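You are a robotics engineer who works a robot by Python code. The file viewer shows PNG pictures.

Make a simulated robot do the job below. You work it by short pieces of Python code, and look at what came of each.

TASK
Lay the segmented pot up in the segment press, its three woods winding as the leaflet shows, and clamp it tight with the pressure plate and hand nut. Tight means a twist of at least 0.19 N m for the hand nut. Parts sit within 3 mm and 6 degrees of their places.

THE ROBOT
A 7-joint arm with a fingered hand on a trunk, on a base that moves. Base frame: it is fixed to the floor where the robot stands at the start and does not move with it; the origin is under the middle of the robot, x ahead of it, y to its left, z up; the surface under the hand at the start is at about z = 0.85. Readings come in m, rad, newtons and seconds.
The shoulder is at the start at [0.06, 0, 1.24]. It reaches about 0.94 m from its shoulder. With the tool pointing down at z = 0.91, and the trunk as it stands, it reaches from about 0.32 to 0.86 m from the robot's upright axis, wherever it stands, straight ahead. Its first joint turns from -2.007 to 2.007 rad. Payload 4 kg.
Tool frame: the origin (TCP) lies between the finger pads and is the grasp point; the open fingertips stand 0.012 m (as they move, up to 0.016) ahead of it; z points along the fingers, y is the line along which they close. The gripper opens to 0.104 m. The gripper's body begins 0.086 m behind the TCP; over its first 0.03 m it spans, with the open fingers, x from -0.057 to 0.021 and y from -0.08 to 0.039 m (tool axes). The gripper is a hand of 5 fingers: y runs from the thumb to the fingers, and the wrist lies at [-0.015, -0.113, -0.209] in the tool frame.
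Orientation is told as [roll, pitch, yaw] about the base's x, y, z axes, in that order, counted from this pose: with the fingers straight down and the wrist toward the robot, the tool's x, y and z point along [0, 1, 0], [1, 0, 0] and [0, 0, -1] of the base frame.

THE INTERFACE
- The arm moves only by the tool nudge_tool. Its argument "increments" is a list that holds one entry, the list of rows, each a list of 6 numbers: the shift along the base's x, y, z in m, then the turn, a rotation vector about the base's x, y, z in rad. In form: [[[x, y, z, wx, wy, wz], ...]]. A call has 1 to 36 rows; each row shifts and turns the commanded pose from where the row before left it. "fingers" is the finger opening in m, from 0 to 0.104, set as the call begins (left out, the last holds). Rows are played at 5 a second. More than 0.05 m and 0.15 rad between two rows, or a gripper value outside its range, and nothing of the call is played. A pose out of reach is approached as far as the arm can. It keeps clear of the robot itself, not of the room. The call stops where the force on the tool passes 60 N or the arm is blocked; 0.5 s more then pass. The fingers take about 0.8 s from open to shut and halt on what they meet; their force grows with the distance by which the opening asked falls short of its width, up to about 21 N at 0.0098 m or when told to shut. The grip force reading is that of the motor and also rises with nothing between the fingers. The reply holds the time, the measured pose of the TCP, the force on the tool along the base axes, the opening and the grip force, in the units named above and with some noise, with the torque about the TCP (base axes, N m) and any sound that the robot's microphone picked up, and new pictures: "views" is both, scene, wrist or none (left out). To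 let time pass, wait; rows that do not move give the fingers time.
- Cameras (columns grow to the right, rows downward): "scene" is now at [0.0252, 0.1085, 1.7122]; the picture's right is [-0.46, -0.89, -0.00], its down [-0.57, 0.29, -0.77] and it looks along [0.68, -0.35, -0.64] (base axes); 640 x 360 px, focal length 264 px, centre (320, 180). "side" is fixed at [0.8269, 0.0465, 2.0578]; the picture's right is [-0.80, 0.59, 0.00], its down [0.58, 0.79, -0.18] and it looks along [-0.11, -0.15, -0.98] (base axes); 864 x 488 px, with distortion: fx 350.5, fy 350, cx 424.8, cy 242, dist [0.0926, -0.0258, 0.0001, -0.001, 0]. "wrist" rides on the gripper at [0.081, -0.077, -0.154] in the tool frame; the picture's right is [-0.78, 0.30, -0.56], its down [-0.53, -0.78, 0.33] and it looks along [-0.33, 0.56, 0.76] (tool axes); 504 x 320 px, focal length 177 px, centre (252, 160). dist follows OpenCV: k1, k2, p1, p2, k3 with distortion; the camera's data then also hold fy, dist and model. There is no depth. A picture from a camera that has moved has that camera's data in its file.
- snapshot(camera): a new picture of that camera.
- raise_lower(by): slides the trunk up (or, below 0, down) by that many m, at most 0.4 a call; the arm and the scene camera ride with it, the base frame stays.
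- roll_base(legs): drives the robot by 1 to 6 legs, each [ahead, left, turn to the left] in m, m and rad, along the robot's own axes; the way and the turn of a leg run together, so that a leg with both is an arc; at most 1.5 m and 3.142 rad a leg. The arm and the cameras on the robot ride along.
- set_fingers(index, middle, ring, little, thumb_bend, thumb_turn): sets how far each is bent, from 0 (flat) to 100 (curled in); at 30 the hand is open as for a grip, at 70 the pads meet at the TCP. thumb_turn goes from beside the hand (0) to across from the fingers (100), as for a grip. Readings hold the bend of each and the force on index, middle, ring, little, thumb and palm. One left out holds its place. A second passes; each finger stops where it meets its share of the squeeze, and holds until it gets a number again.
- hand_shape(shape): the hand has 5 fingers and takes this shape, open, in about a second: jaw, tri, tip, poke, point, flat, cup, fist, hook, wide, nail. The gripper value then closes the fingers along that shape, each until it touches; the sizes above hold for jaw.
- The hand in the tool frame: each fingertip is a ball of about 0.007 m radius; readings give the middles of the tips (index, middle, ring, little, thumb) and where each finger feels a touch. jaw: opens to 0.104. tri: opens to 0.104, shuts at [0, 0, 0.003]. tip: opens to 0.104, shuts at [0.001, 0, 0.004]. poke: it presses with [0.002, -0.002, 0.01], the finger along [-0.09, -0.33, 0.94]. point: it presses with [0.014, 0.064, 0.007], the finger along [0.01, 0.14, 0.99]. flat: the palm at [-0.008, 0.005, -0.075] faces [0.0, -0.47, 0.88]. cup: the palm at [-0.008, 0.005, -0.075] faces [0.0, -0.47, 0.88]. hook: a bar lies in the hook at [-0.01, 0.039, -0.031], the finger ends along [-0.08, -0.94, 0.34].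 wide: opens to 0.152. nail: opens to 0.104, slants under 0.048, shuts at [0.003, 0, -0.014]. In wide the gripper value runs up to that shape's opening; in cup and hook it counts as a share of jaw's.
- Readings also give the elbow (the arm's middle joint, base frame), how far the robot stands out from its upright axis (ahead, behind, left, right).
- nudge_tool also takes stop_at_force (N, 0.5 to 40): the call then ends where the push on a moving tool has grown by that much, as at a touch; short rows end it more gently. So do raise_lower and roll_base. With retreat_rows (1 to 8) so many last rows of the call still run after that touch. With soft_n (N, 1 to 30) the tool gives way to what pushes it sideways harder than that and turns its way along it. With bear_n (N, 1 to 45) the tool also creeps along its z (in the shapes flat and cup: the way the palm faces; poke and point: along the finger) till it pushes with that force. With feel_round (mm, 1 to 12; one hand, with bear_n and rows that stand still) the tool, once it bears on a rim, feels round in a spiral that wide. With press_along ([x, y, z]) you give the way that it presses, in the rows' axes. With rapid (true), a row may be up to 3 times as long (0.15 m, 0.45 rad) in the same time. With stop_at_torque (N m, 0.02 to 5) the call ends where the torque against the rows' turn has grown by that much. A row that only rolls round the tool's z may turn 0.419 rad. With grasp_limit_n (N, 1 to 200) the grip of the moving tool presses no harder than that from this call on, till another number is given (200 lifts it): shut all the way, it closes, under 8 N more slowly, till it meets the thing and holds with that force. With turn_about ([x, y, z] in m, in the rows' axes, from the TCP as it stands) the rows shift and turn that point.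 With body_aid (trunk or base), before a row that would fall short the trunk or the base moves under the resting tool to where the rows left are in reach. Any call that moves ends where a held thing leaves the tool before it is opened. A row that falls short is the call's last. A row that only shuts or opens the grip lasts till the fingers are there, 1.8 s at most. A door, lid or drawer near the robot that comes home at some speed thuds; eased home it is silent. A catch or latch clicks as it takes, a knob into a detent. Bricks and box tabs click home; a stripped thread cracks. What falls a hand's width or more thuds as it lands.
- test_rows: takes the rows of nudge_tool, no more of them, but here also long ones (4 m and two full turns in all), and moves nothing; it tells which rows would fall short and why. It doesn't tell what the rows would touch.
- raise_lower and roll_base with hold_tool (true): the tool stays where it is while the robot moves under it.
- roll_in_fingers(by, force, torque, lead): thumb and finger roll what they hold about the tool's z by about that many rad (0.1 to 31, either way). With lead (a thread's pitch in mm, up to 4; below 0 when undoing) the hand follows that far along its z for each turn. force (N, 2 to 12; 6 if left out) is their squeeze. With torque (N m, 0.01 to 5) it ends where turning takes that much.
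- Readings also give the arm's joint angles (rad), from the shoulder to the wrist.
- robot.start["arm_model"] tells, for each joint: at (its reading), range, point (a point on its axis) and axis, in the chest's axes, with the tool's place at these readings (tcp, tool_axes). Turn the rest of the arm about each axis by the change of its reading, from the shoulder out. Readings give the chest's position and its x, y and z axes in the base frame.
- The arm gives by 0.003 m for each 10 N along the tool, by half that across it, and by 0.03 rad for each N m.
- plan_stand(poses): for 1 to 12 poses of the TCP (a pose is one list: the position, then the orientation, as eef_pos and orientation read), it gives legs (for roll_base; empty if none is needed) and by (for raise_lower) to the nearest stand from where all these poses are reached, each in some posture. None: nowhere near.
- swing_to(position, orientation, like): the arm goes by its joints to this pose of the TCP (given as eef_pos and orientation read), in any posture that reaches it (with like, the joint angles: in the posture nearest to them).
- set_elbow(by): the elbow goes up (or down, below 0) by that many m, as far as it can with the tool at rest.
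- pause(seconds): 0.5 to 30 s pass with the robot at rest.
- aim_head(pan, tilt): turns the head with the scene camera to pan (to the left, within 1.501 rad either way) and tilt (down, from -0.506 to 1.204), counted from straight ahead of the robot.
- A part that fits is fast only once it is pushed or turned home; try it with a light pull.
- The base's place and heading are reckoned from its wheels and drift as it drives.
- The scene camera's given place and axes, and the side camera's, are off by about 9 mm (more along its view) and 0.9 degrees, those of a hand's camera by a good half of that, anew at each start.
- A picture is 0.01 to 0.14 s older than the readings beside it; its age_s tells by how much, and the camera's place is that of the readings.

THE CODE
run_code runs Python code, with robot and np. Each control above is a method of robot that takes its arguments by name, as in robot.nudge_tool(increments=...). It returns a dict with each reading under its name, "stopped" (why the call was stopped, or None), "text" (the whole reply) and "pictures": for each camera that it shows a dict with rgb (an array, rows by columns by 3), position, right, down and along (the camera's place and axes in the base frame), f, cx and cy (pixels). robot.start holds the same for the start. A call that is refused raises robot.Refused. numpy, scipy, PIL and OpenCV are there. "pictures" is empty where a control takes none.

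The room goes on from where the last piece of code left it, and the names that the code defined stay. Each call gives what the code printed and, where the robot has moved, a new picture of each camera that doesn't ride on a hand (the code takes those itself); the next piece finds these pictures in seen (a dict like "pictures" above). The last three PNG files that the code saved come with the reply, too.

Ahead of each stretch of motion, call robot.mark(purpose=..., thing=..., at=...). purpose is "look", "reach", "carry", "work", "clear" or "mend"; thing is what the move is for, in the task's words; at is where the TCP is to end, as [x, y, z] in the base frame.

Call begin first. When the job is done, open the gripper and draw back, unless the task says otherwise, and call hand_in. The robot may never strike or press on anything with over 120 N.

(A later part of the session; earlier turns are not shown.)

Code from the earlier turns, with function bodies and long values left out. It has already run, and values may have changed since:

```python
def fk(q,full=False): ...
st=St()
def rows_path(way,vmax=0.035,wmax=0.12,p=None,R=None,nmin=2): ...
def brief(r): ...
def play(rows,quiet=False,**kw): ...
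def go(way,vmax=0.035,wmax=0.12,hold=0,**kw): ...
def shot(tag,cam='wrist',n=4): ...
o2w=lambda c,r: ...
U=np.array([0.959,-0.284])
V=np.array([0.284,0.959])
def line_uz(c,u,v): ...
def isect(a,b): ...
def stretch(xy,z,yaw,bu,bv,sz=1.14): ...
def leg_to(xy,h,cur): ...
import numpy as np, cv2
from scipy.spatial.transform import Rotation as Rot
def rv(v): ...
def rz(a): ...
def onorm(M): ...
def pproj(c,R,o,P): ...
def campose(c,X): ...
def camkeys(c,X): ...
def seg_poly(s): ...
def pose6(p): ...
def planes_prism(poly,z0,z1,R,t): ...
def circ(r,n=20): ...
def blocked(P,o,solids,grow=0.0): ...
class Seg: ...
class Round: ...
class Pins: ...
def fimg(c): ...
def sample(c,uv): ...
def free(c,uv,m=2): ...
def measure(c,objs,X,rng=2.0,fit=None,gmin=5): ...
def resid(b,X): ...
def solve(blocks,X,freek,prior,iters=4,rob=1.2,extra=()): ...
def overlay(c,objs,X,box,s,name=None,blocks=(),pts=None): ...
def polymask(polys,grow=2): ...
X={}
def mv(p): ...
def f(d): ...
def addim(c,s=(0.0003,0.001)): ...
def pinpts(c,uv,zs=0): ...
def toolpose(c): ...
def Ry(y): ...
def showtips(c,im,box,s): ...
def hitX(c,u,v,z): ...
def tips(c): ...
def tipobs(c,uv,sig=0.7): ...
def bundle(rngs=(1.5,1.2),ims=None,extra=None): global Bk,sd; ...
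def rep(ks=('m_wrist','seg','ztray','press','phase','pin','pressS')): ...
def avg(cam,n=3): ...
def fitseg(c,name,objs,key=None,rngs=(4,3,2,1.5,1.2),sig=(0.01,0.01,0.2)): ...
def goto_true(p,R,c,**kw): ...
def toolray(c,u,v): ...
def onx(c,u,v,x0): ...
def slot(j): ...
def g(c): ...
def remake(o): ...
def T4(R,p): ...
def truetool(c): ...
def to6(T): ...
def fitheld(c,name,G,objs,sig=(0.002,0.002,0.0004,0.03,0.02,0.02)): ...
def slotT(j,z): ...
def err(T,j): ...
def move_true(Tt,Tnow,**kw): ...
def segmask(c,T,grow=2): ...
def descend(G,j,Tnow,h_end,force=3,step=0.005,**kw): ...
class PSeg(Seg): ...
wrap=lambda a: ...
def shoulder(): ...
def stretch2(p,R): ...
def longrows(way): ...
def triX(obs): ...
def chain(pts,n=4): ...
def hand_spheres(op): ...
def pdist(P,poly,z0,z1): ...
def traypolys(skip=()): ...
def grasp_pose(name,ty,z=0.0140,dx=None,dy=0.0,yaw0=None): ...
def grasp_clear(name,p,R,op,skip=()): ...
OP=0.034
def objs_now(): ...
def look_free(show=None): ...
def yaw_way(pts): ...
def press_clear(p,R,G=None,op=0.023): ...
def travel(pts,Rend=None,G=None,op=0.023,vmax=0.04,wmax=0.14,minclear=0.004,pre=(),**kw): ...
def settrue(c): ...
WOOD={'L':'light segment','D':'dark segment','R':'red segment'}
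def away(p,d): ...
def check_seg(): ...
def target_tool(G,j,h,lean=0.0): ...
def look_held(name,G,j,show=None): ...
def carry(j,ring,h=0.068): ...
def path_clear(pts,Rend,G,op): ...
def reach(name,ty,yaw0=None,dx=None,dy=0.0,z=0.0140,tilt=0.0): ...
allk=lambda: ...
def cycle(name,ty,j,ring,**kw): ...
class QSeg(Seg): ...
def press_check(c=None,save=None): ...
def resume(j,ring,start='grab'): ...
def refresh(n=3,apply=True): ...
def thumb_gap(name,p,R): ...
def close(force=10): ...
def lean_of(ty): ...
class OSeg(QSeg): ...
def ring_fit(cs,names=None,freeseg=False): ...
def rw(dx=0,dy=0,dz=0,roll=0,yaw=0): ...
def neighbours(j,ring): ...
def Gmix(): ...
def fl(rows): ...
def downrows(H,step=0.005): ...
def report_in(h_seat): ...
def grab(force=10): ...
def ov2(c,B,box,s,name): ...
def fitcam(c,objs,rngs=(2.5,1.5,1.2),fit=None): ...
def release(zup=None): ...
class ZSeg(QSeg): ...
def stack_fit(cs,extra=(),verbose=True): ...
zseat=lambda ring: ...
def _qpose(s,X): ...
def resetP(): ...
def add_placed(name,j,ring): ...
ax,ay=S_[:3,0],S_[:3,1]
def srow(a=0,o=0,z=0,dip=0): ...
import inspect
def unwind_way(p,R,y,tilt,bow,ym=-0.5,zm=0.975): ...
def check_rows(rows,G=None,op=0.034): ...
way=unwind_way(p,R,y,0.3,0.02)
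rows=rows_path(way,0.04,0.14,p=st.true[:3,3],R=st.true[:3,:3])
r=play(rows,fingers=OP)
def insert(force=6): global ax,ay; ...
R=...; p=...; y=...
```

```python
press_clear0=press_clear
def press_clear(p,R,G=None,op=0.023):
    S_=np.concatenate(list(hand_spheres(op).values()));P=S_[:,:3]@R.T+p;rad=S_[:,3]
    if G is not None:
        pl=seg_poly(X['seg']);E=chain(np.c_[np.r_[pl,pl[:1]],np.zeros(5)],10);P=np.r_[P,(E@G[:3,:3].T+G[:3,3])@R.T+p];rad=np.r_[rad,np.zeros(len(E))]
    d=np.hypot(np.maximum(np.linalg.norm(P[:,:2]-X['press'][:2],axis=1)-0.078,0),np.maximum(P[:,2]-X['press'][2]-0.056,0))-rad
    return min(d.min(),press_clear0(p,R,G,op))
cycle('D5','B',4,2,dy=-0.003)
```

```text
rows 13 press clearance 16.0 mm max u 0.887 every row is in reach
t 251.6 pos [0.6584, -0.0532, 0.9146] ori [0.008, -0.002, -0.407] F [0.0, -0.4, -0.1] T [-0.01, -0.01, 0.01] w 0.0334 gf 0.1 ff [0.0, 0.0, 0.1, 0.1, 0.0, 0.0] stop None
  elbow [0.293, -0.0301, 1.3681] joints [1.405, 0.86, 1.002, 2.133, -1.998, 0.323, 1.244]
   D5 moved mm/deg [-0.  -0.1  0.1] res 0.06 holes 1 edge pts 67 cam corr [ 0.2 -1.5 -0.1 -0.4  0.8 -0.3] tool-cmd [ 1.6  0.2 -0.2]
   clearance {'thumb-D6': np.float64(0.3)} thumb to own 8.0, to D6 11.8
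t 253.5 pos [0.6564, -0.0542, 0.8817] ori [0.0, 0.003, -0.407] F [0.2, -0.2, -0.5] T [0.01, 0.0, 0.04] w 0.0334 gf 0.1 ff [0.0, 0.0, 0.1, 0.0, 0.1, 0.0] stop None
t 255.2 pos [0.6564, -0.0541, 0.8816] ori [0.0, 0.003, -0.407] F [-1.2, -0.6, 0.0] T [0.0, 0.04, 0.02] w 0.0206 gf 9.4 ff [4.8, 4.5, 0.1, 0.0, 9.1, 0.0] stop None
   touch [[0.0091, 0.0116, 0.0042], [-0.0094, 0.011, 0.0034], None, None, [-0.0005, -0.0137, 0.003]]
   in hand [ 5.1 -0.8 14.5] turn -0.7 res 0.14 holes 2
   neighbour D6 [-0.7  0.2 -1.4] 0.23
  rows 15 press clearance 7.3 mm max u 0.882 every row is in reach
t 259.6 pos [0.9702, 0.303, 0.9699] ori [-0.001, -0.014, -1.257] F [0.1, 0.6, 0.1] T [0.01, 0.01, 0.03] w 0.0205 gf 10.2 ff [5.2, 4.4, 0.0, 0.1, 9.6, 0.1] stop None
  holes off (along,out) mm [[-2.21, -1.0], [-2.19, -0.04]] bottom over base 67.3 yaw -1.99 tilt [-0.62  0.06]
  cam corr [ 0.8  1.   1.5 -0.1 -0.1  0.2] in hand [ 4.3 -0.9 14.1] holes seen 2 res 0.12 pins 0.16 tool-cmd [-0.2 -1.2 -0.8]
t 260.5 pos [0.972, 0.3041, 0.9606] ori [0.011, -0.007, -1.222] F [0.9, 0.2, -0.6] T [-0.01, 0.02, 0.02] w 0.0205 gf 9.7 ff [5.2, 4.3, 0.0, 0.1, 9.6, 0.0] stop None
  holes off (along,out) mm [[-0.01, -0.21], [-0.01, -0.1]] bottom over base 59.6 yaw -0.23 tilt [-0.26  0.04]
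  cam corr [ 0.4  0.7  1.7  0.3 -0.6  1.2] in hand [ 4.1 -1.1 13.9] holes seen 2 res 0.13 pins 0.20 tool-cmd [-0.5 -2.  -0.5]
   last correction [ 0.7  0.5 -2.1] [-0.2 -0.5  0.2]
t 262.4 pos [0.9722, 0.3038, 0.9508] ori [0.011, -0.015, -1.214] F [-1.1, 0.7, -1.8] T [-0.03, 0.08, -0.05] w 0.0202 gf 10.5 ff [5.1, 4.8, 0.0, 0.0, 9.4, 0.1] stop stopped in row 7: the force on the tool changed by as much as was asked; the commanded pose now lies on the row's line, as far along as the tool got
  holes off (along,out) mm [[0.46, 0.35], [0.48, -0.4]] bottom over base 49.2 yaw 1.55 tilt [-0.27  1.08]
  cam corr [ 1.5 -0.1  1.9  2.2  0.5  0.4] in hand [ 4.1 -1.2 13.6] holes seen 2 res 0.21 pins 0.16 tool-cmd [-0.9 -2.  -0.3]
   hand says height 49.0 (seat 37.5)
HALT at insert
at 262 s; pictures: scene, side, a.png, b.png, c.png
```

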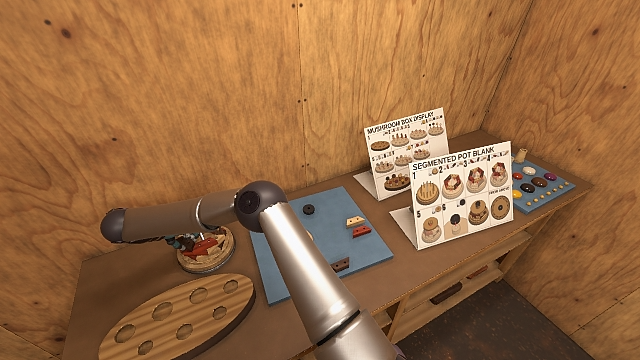

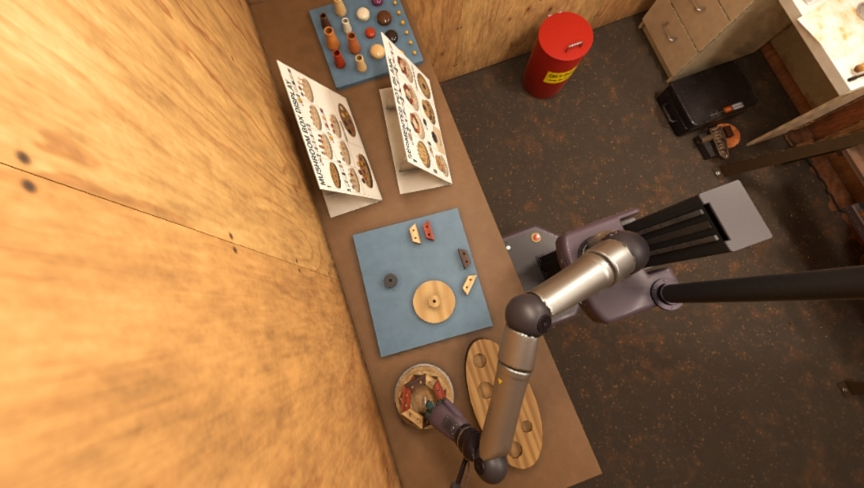

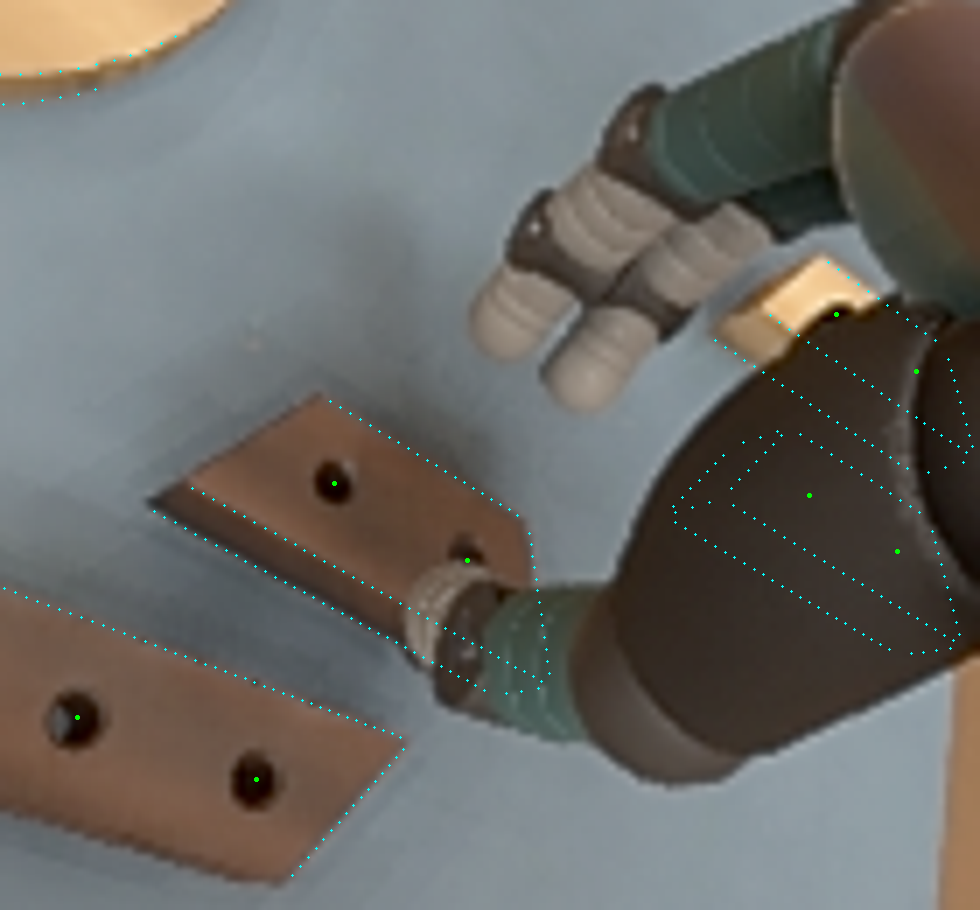

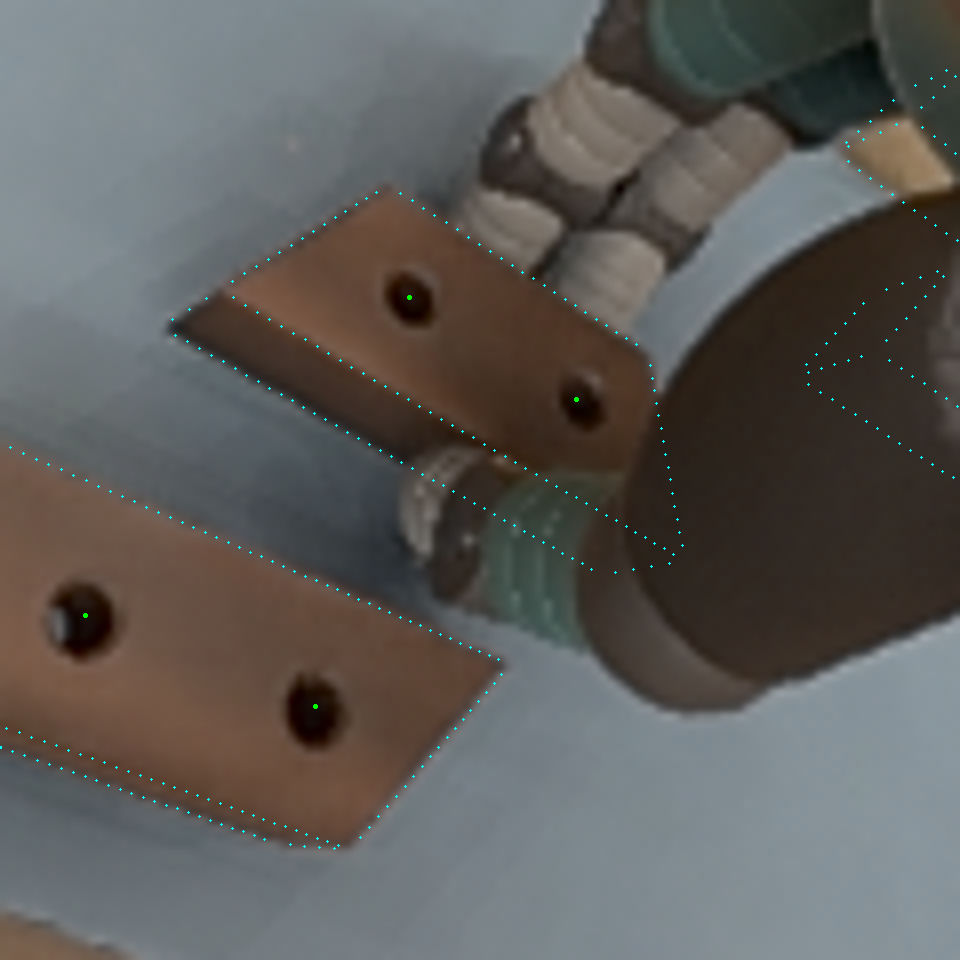

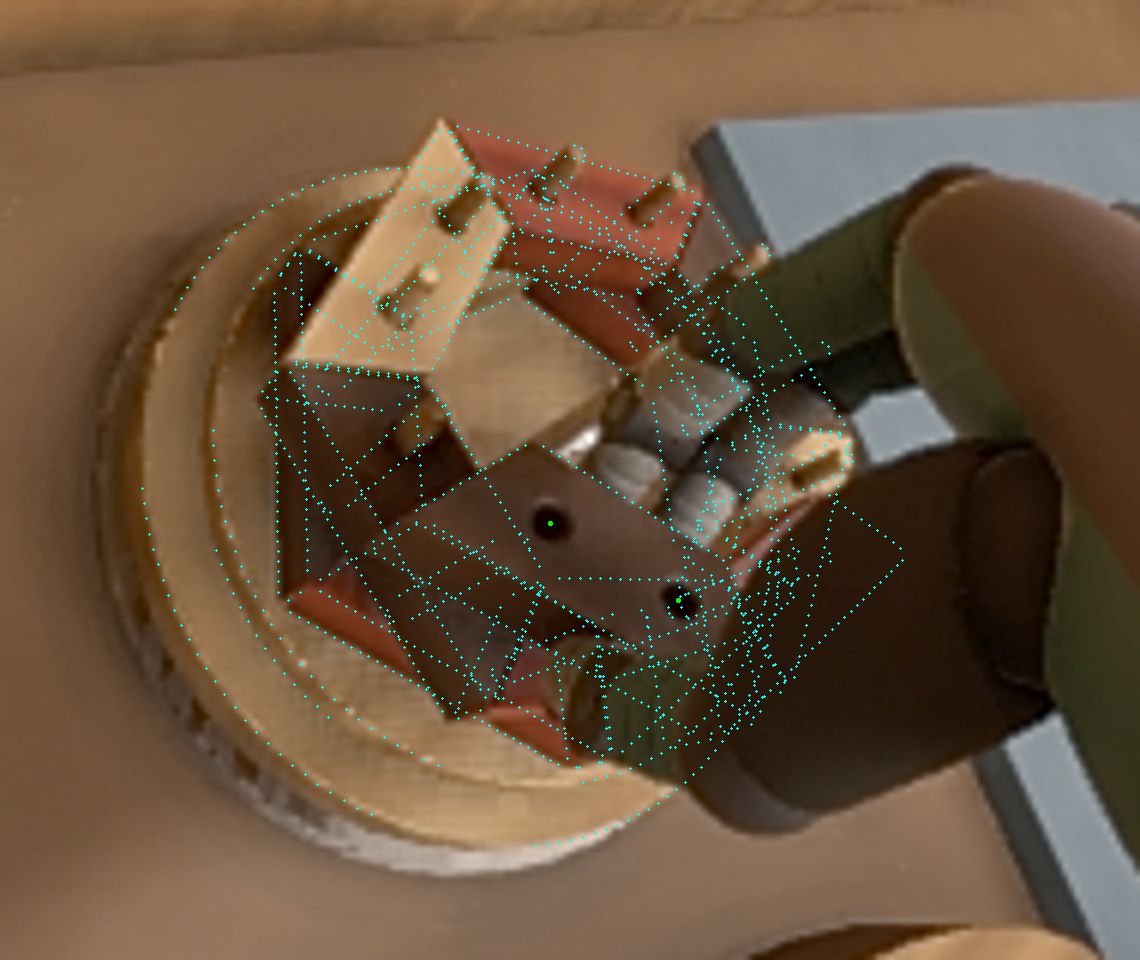

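```python
robot.mark(purpose='carry',thing=WOOD['D'],at=[float(st.true[0,3]),float(st.true[1,3]),float(st.true[2,3]-0.012)])
a=srow(-0.0006,0.0004,-0.0008,0.3);a[5]=-np.radians(1.1)
rows=[a]+downrows(st.h-0.0008-zseat(2)+0.0005,0.003)
r=play(fl(rows),stop_at_force=6)
ok=report_in(zseat(2));print(ok)
if ok: print(release())
```

```text
t 263.8 pos [0.9713, 0.3054, 0.9413] ori [0.004, -0.021, -1.235] F [0.4, -1.6, 0.5] T [-0.01, -0.01, 0.01] w 0.0193 gf 10.0 ff [5.7, 5.0, 0.1, 0.1, 8.8, 0.0] stop None
  holes off (along,out) mm [[-0.17, -0.1], [-0.17, 0.12]] bottom over base 39.2 yaw -0.46 tilt [-0.9   0.48]
  cam corr [ 0.7  0.1  0.5  1.6  0.1 -1.4] in hand [ 4.6 -0.8 13.7] holes seen 2 res 0.14 pins 0.18 tool-cmd [-1.3 -1.9  1.8]
   hand says height 39.0 (seat 37.5)
True
t 265.5 pos [0.9706, 0.3068, 0.984] ori [0.004, -0.02, -1.231] F [0.0, -0.7, -0.2] T [0.0, -0.03, -0.01] w 0.0344 gf 0.0 ff [0.1, 0.0, 0.1, 0.0, 0.0, 0.0] stop None
   placed off mm/deg [-0.2  0.4  1.4 -0.1 -0.1  1.3] res 0.08 pts 85
True
at 265 s; pictures: scene, side, c.png
```

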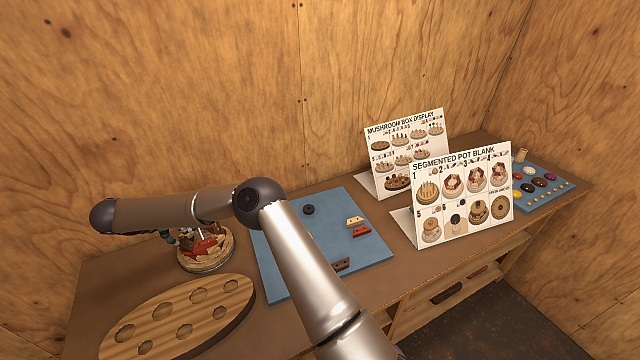

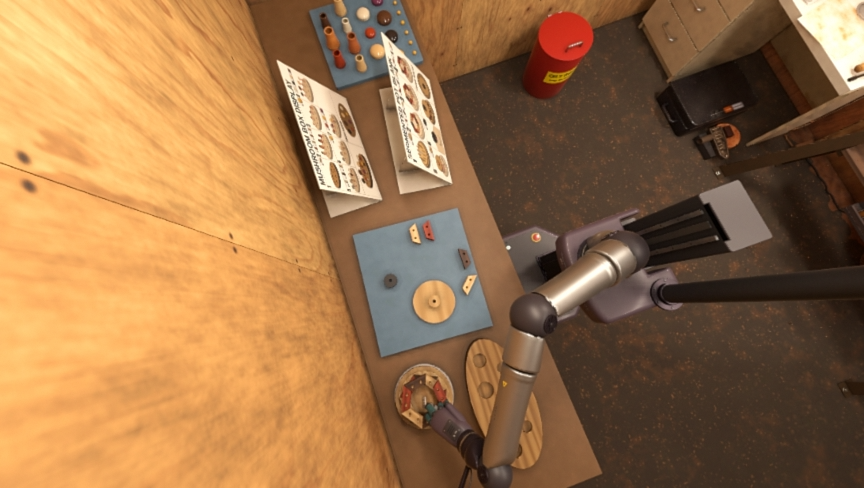

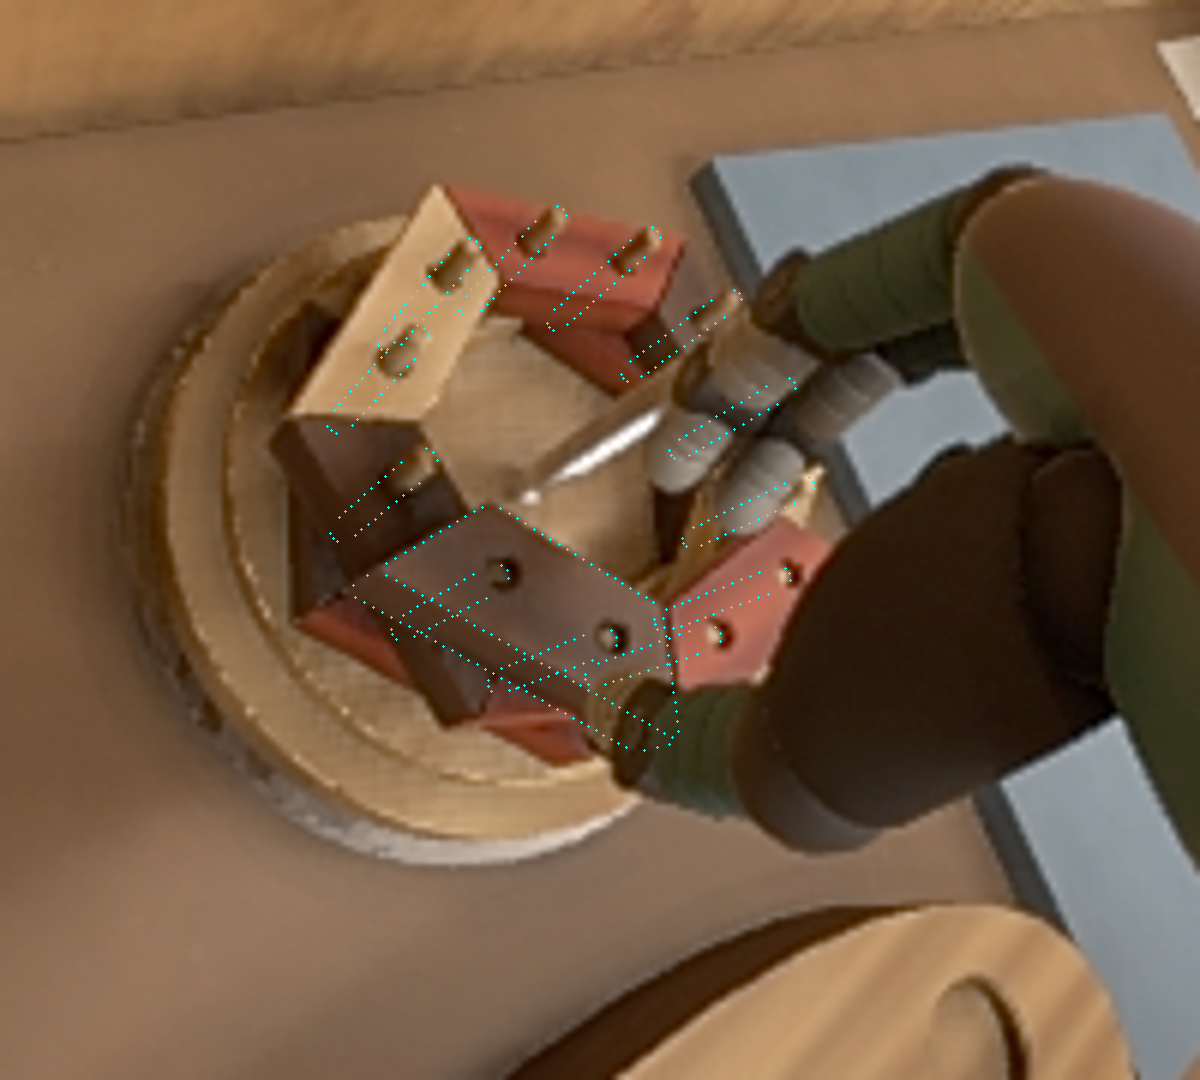

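```python
refresh(3)
cycle('L4','B',8,2,dy=-0.002)
```

```text
press shift mm [1.3 0.6 0.1] turn deg -0.10 +- 0.07 [[0.7, -0.3, 1.8, 3.1, -0.6, 0.2], [-0.4, -0.1, 0.4, 2.1, 0.0, -0.6], [-0.3, 0.5, 0.3, -0.7, -1.3, 2.1]]
  rows 16 press clearance 10.2 mm max u 0.882 every row is in reach
t 270.0 pos [0.7088, -0.1816, 0.9176] ori [-0.004, 0.001, -0.379] F [0.7, -0.2, 0.7] T [0.0, 0.01, -0.04] w 0.0344 gf 0.0 ff [0.0, 0.1, 0.0, 0.0, 0.1, 0.0] stop None
  elbow [0.285, -0.087, 1.2687] joints [1.414, 1.189, 1.159, 1.658, -1.41, 0.529, 0.328]
   L4 moved mm/deg [ 0.2 -0.2 -0. ] res 0.12 holes 1 edge pts 68 cam corr [-0.3  0.   0.8 -1.2 -1.2 -1.8] tool-cmd [ 0.2 -0.8  2.6]
   clearance {'thumb-R5': np.float64(2.2)} thumb to own 9.0, to R5 14.6
t 272.1 pos [0.71, -0.1839, 0.8825] ori [0.005, 0.0, -0.378] F [0.2, 0.4, 0.2] T [-0.01, 0.0, -0.03] w 0.0344 gf 0.0 ff [0.1, 0.1, 0.1, 0.0, 0.0, 0.0] stop None
t 273.8 pos [0.7101, -0.1843, 0.882] ori [0.005, 0.0, -0.378] F [0.1, 0.4, 0.3] T [-0.03, 0.0, -0.02] w 0.021 gf 9.1 ff [4.5, 4.7, 0.0, 0.0, 9.3, 0.0] stop None
   touch [[0.0098, 0.0124, 0.0037], [-0.0092, 0.0122, 0.0043], None, None, [0.0004, -0.0127, 0.0031]]
   in hand [ 2.8 -0.4 14.2] turn 0.1 res 0.18 holes 2
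   neighbour R5 [-0.2  0.4 -0.2] 0.23
  rows 15 press clearance 8.4 mm max u 0.888 every row is in reach
t 278.3 pos [0.9621, 0.2143, 0.9698] ori [0.005, -0.025, 0.855] F [-0.5, -0.1, 0.1] T [0.0, 0.0, 0.02] w 0.0197 gf 10.2 ff [4.4, 4.6, 0.1, 0.0, 9.1, 0.0] stop None
  holes off (along,out) mm [[-0.96, 0.85], [-0.92, -0.54]] bottom over base 66.6 yaw 2.88 tilt [-1.42  0.31]
  cam corr [-0.5 -1.   0.6  1.  -1.9  0.2] in hand [ 2.6 -1.2 14.2] holes seen 2 res 0.10 pins 0.21 tool-cmd [0.5 0.2 1.5]
t 279.3 pos [0.9612, 0.215, 0.9609] ori [-0.008, -0.023, 0.808] F [0.1, 0.8, -0.6] T [0.04, -0.02, 0.02] w 0.02 gf 10.3 ff [4.3, 4.6, 0.0, 0.0, 9.1, 0.0] stop None
  holes off (along,out) mm [[-0.67, 0.35], [-0.67, 0.53]] bottom over base 59.5 yaw -0.36 tilt [-1.19  0.76]
  cam corr [-0.1 -0.4  0.4  0.5 -1.3 -1.1] in hand [ 2.9 -1.1 14.1] holes seen 2 res 0.10 pins 0.36 tool-cmd [ 0.5 -0.   1.9]
   last correction [-0.1 -0.1 -2. ] [ 0.1 -0.1  0.4]
t 281.2 pos [0.9619, 0.2152, 0.9397] ori [0.003, -0.021, 0.816] F [1.2, -0.3, 0.8] T [-0.03, 0.04, 0.01] w 0.0199 gf 10.4 ff [5.0, 5.1, 0.1, 0.0, 9.2, 0.0] stop None
  holes off (along,out) mm [[0.7, -0.47], [0.7, -0.18]] bottom over base 38.6 yaw -0.60 tilt [-0.51 -0.01]
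  cam corr [-0.  -0.3  0.4 -0.  -0.8 -1.1] in hand [ 3.6 -0.8 14. ] holes seen 2 res 0.11 pins 0.26 tool-cmd [0.9 0.  3.3]
   hand says height 38.5 (seat 37.5)
t 282.8 pos [0.9572, 0.2128, 0.9812] ori [0.003, -0.021, 0.816] F [-0.4, -0.1, -0.4] T [-0.04, 0.0, -0.04] w 0.0343 gf 0.1 ff [0.0, 0.0, 0.0, 0.1, 0.1, 0.0] stop None
   placed off mm/deg [-0.5 -0.2  1.1 -0.  -0.8  0.5] res 0.08 pts 84
done L4
at 283 s; pictures: scene, side, a.png, b.png, c.png
```

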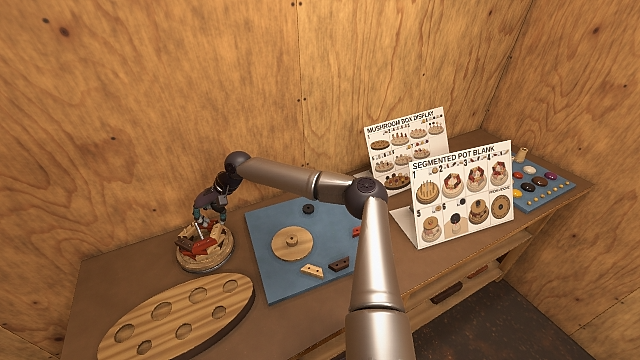

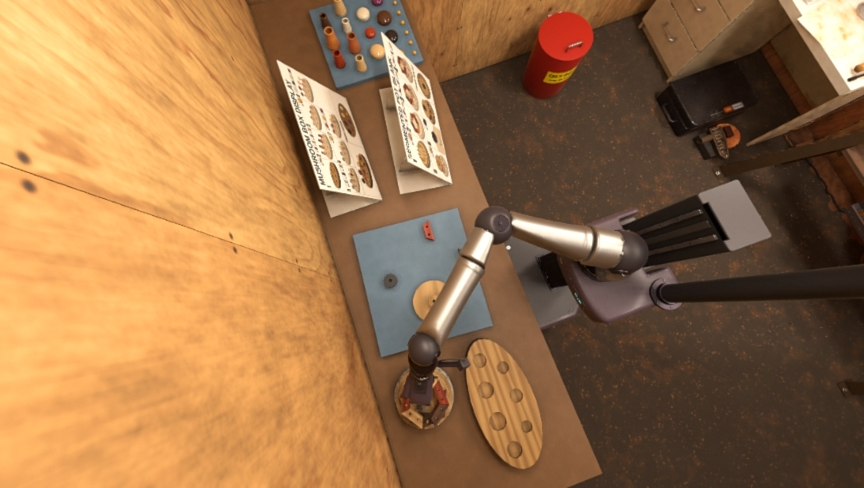

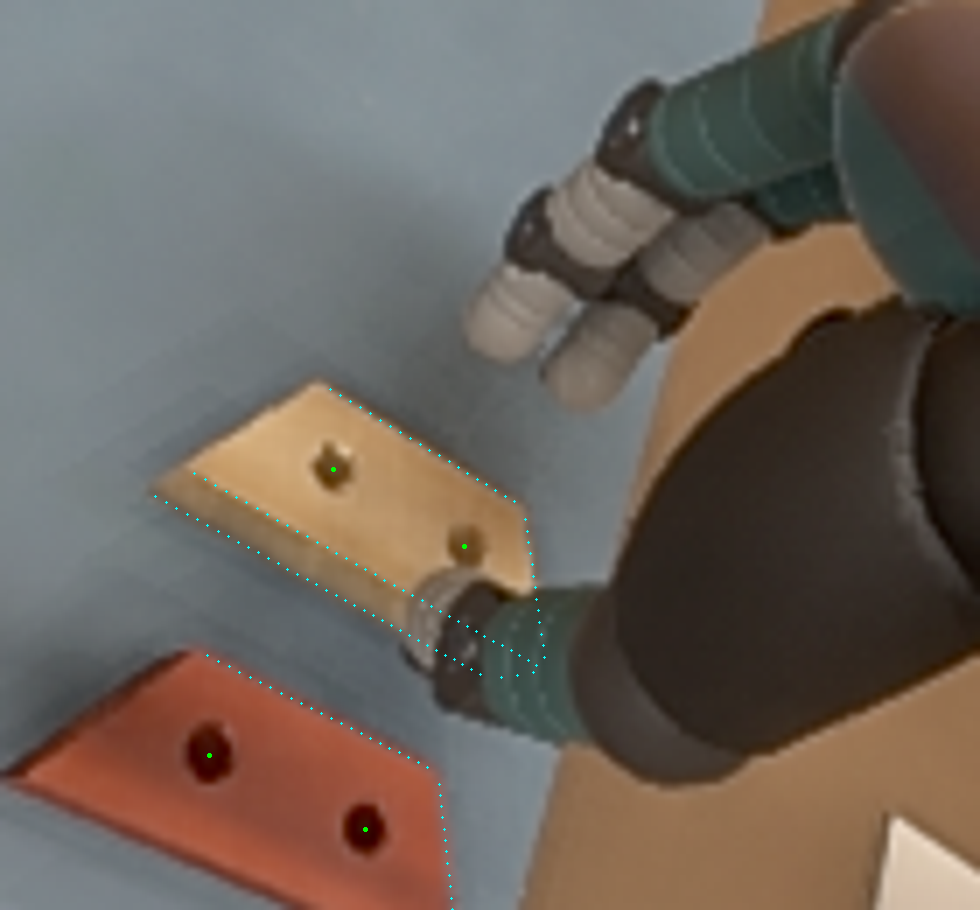

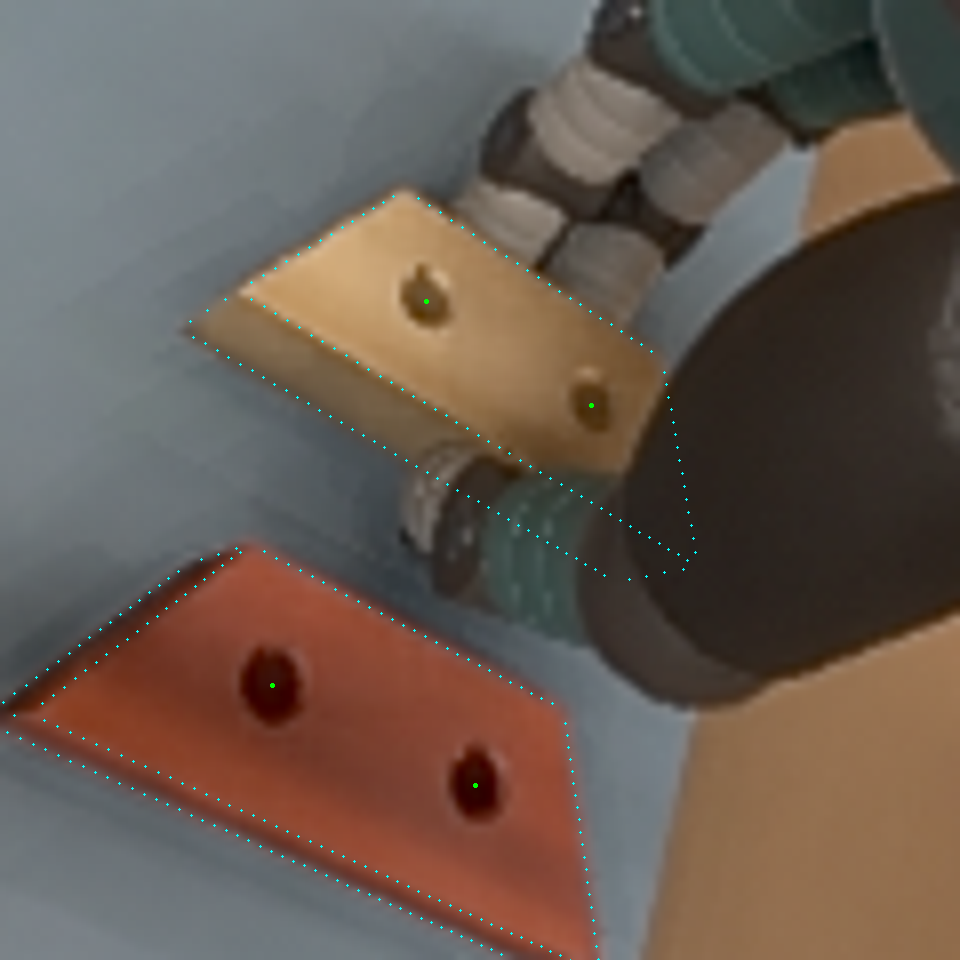

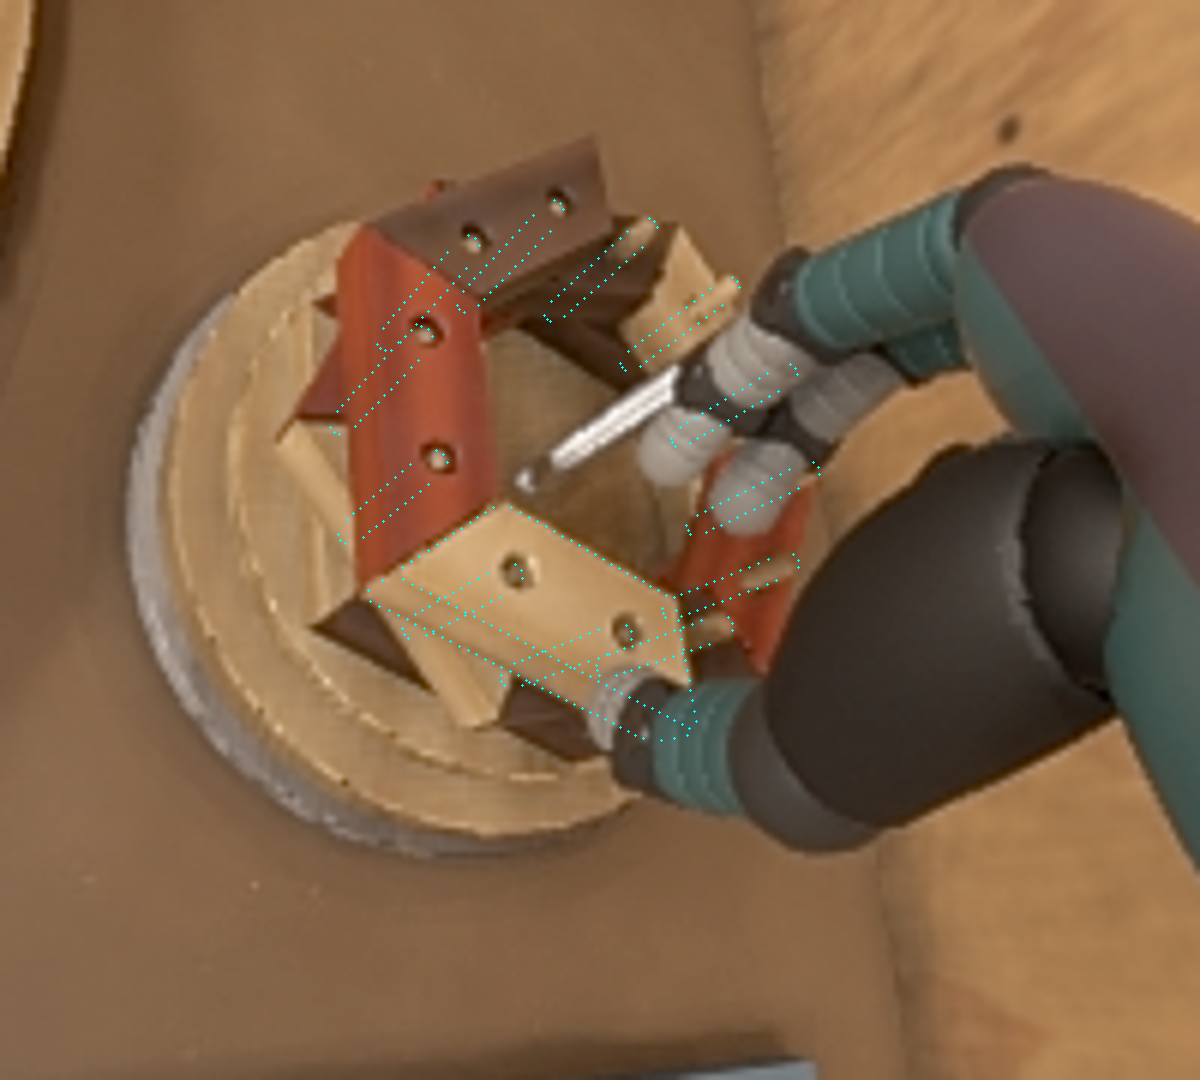

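```python
cycle('D6','A',10,2)
```

```text
rows 12 press clearance 18.3 mm max u 0.885 every row is in reach
t 286.5 pos [0.6206, -0.0103, 0.9161] ori [0.006, -0.005, -0.338] F [0.5, -0.8, 0.5] T [-0.04, 0.0, -0.02] w 0.0343 gf 0.1 ff [0.0, 0.1, 0.0, 0.1, 0.1, 0.0] stop None
  elbow [0.2287, -0.0437, 1.3267] joints [1.628, 0.995, 1.211, 2.3, -2.039, 0.475, 1.112]
   D6 moved mm/deg [0.  0.2 0.4] res 0.13 holes 1 edge pts 93 cam corr [-0.5  0.7 -0.1 -0.8  3.  -0.4] tool-cmd [ 0.4 -0.6  2.6]
   clearance {} thumb to own 11.3, to L6 67.3
t 288.4 pos [0.6188, -0.0114, 0.882] ori [-0.002, 0.0, -0.327] F [0.1, 0.7, 0.4] T [-0.01, 0.02, 0.02] w 0.0343 gf 0.0 ff [0.0, 0.0, 0.0, 0.0, 0.0, 0.0] stop None
t 289.7 pos [0.6187, -0.0115, 0.8819] ori [-0.002, 0.0, -0.327] F [0.4, 0.3, 0.3] T [0.02, 0.0, 0.03] w 0.0223 gf 9.9 ff [5.4, 4.0, 0.1, 0.1, 9.1, 0.0] stop None
   touch [[0.0087, 0.0123, 0.0036], [-0.0094, 0.0133, 0.0033], None, None, [-0.0004, -0.0136, 0.0029]]
   in hand [-0.4 -0.3 13.7] turn 2.6 res 0.19 holes 2
  rows 14 press clearance 10.8 mm max u 0.948 every row is in reach
t 293.9 pos [1.0107, 0.2072, 0.9686] ori [0.003, -0.004, -1.285] F [-0.4, -0.2, -0.3] T [0.05, 0.02, 0.02] w 0.0215 gf 10.1 ff [5.3, 3.5, 0.0, 0.0, 8.9, 0.1] stop None
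  holes off (along,out) mm [[-1.11, 0.06], [-1.1, 0.72]] bottom over base 67.2 yaw -1.36 tilt [-0.64  0.18]
  cam corr [-1.8 -0.5 -0.   0.4  2.5 -0.9] in hand [ 0.2 -0.4 13.6] holes seen 2 res 0.19 pins 0.25 tool-cmd [ 0.9 -0.7  1.4]
t 295.0 pos [1.0097, 0.2076, 0.9601] ori [0.006, -0.003, -1.263] F [0.1, 0.4, -0.2] T [0.01, 0.03, 0.02] w 0.021 gf 9.5 ff [4.9, 3.5, 0.0, 0.0, 8.3, 0.1] stop None
  holes off (along,out) mm [[-0.36, -0.35], [-0.36, -0.24]] bottom over base 59.2 yaw -0.22 tilt [-1.2   0.06]
  cam corr [-0.5 -0.6 -0.   0.7  2.9  0.6] in hand [ 0.1 -0.7 13.4] holes seen 2 res 0.21 pins 0.21 tool-cmd [ 0.5 -0.4  1.4]
   last correction [-0.3  0.5 -1.7] [-0.3 -0.6  0.2]
t 297.0 pos [1.0101, 0.2066, 0.9392] ori [0.003, -0.01, -1.262] F [1.3, 0.5, 1.4] T [0.02, -0.03, 0.04] w 0.02 gf 9.9 ff [5.1, 3.4, 0.0, 0.1, 8.7, 0.0] stop None
  holes off (along,out) mm [[0.47, -0.1], [0.48, -0.17]] bottom over base 38.8 yaw 0.16 tilt [-1.24  0.2 ]
  cam corr [-0.7 -0.3 -0.9  0.2  2.6 -1.9] in hand [ 0.  -1.3 13.1] holes seen 2 res 0.16 pins 0.21 tool-cmd [ 0.5 -0.7  2.9]
   hand says height 38.5 (seat 37.5)
t 298.6 pos [1.0101, 0.2055, 1.0006] ori [0.001, -0.01, -1.261] F [0.1, 0.5, 0.1] T [0.0, 0.0, -0.02] w 0.0343 gf 0.1 ff [0.0, 0.0, 0.0, 0.0, 0.0, 0.0] stop None
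   placed off mm/deg [-0.4 -0.7  0.3 -0.1  0.9  0.1] res 0.11 pts 87
done D6
at 299 s; pictures: scene, side, a.png, b.png, c.png
```

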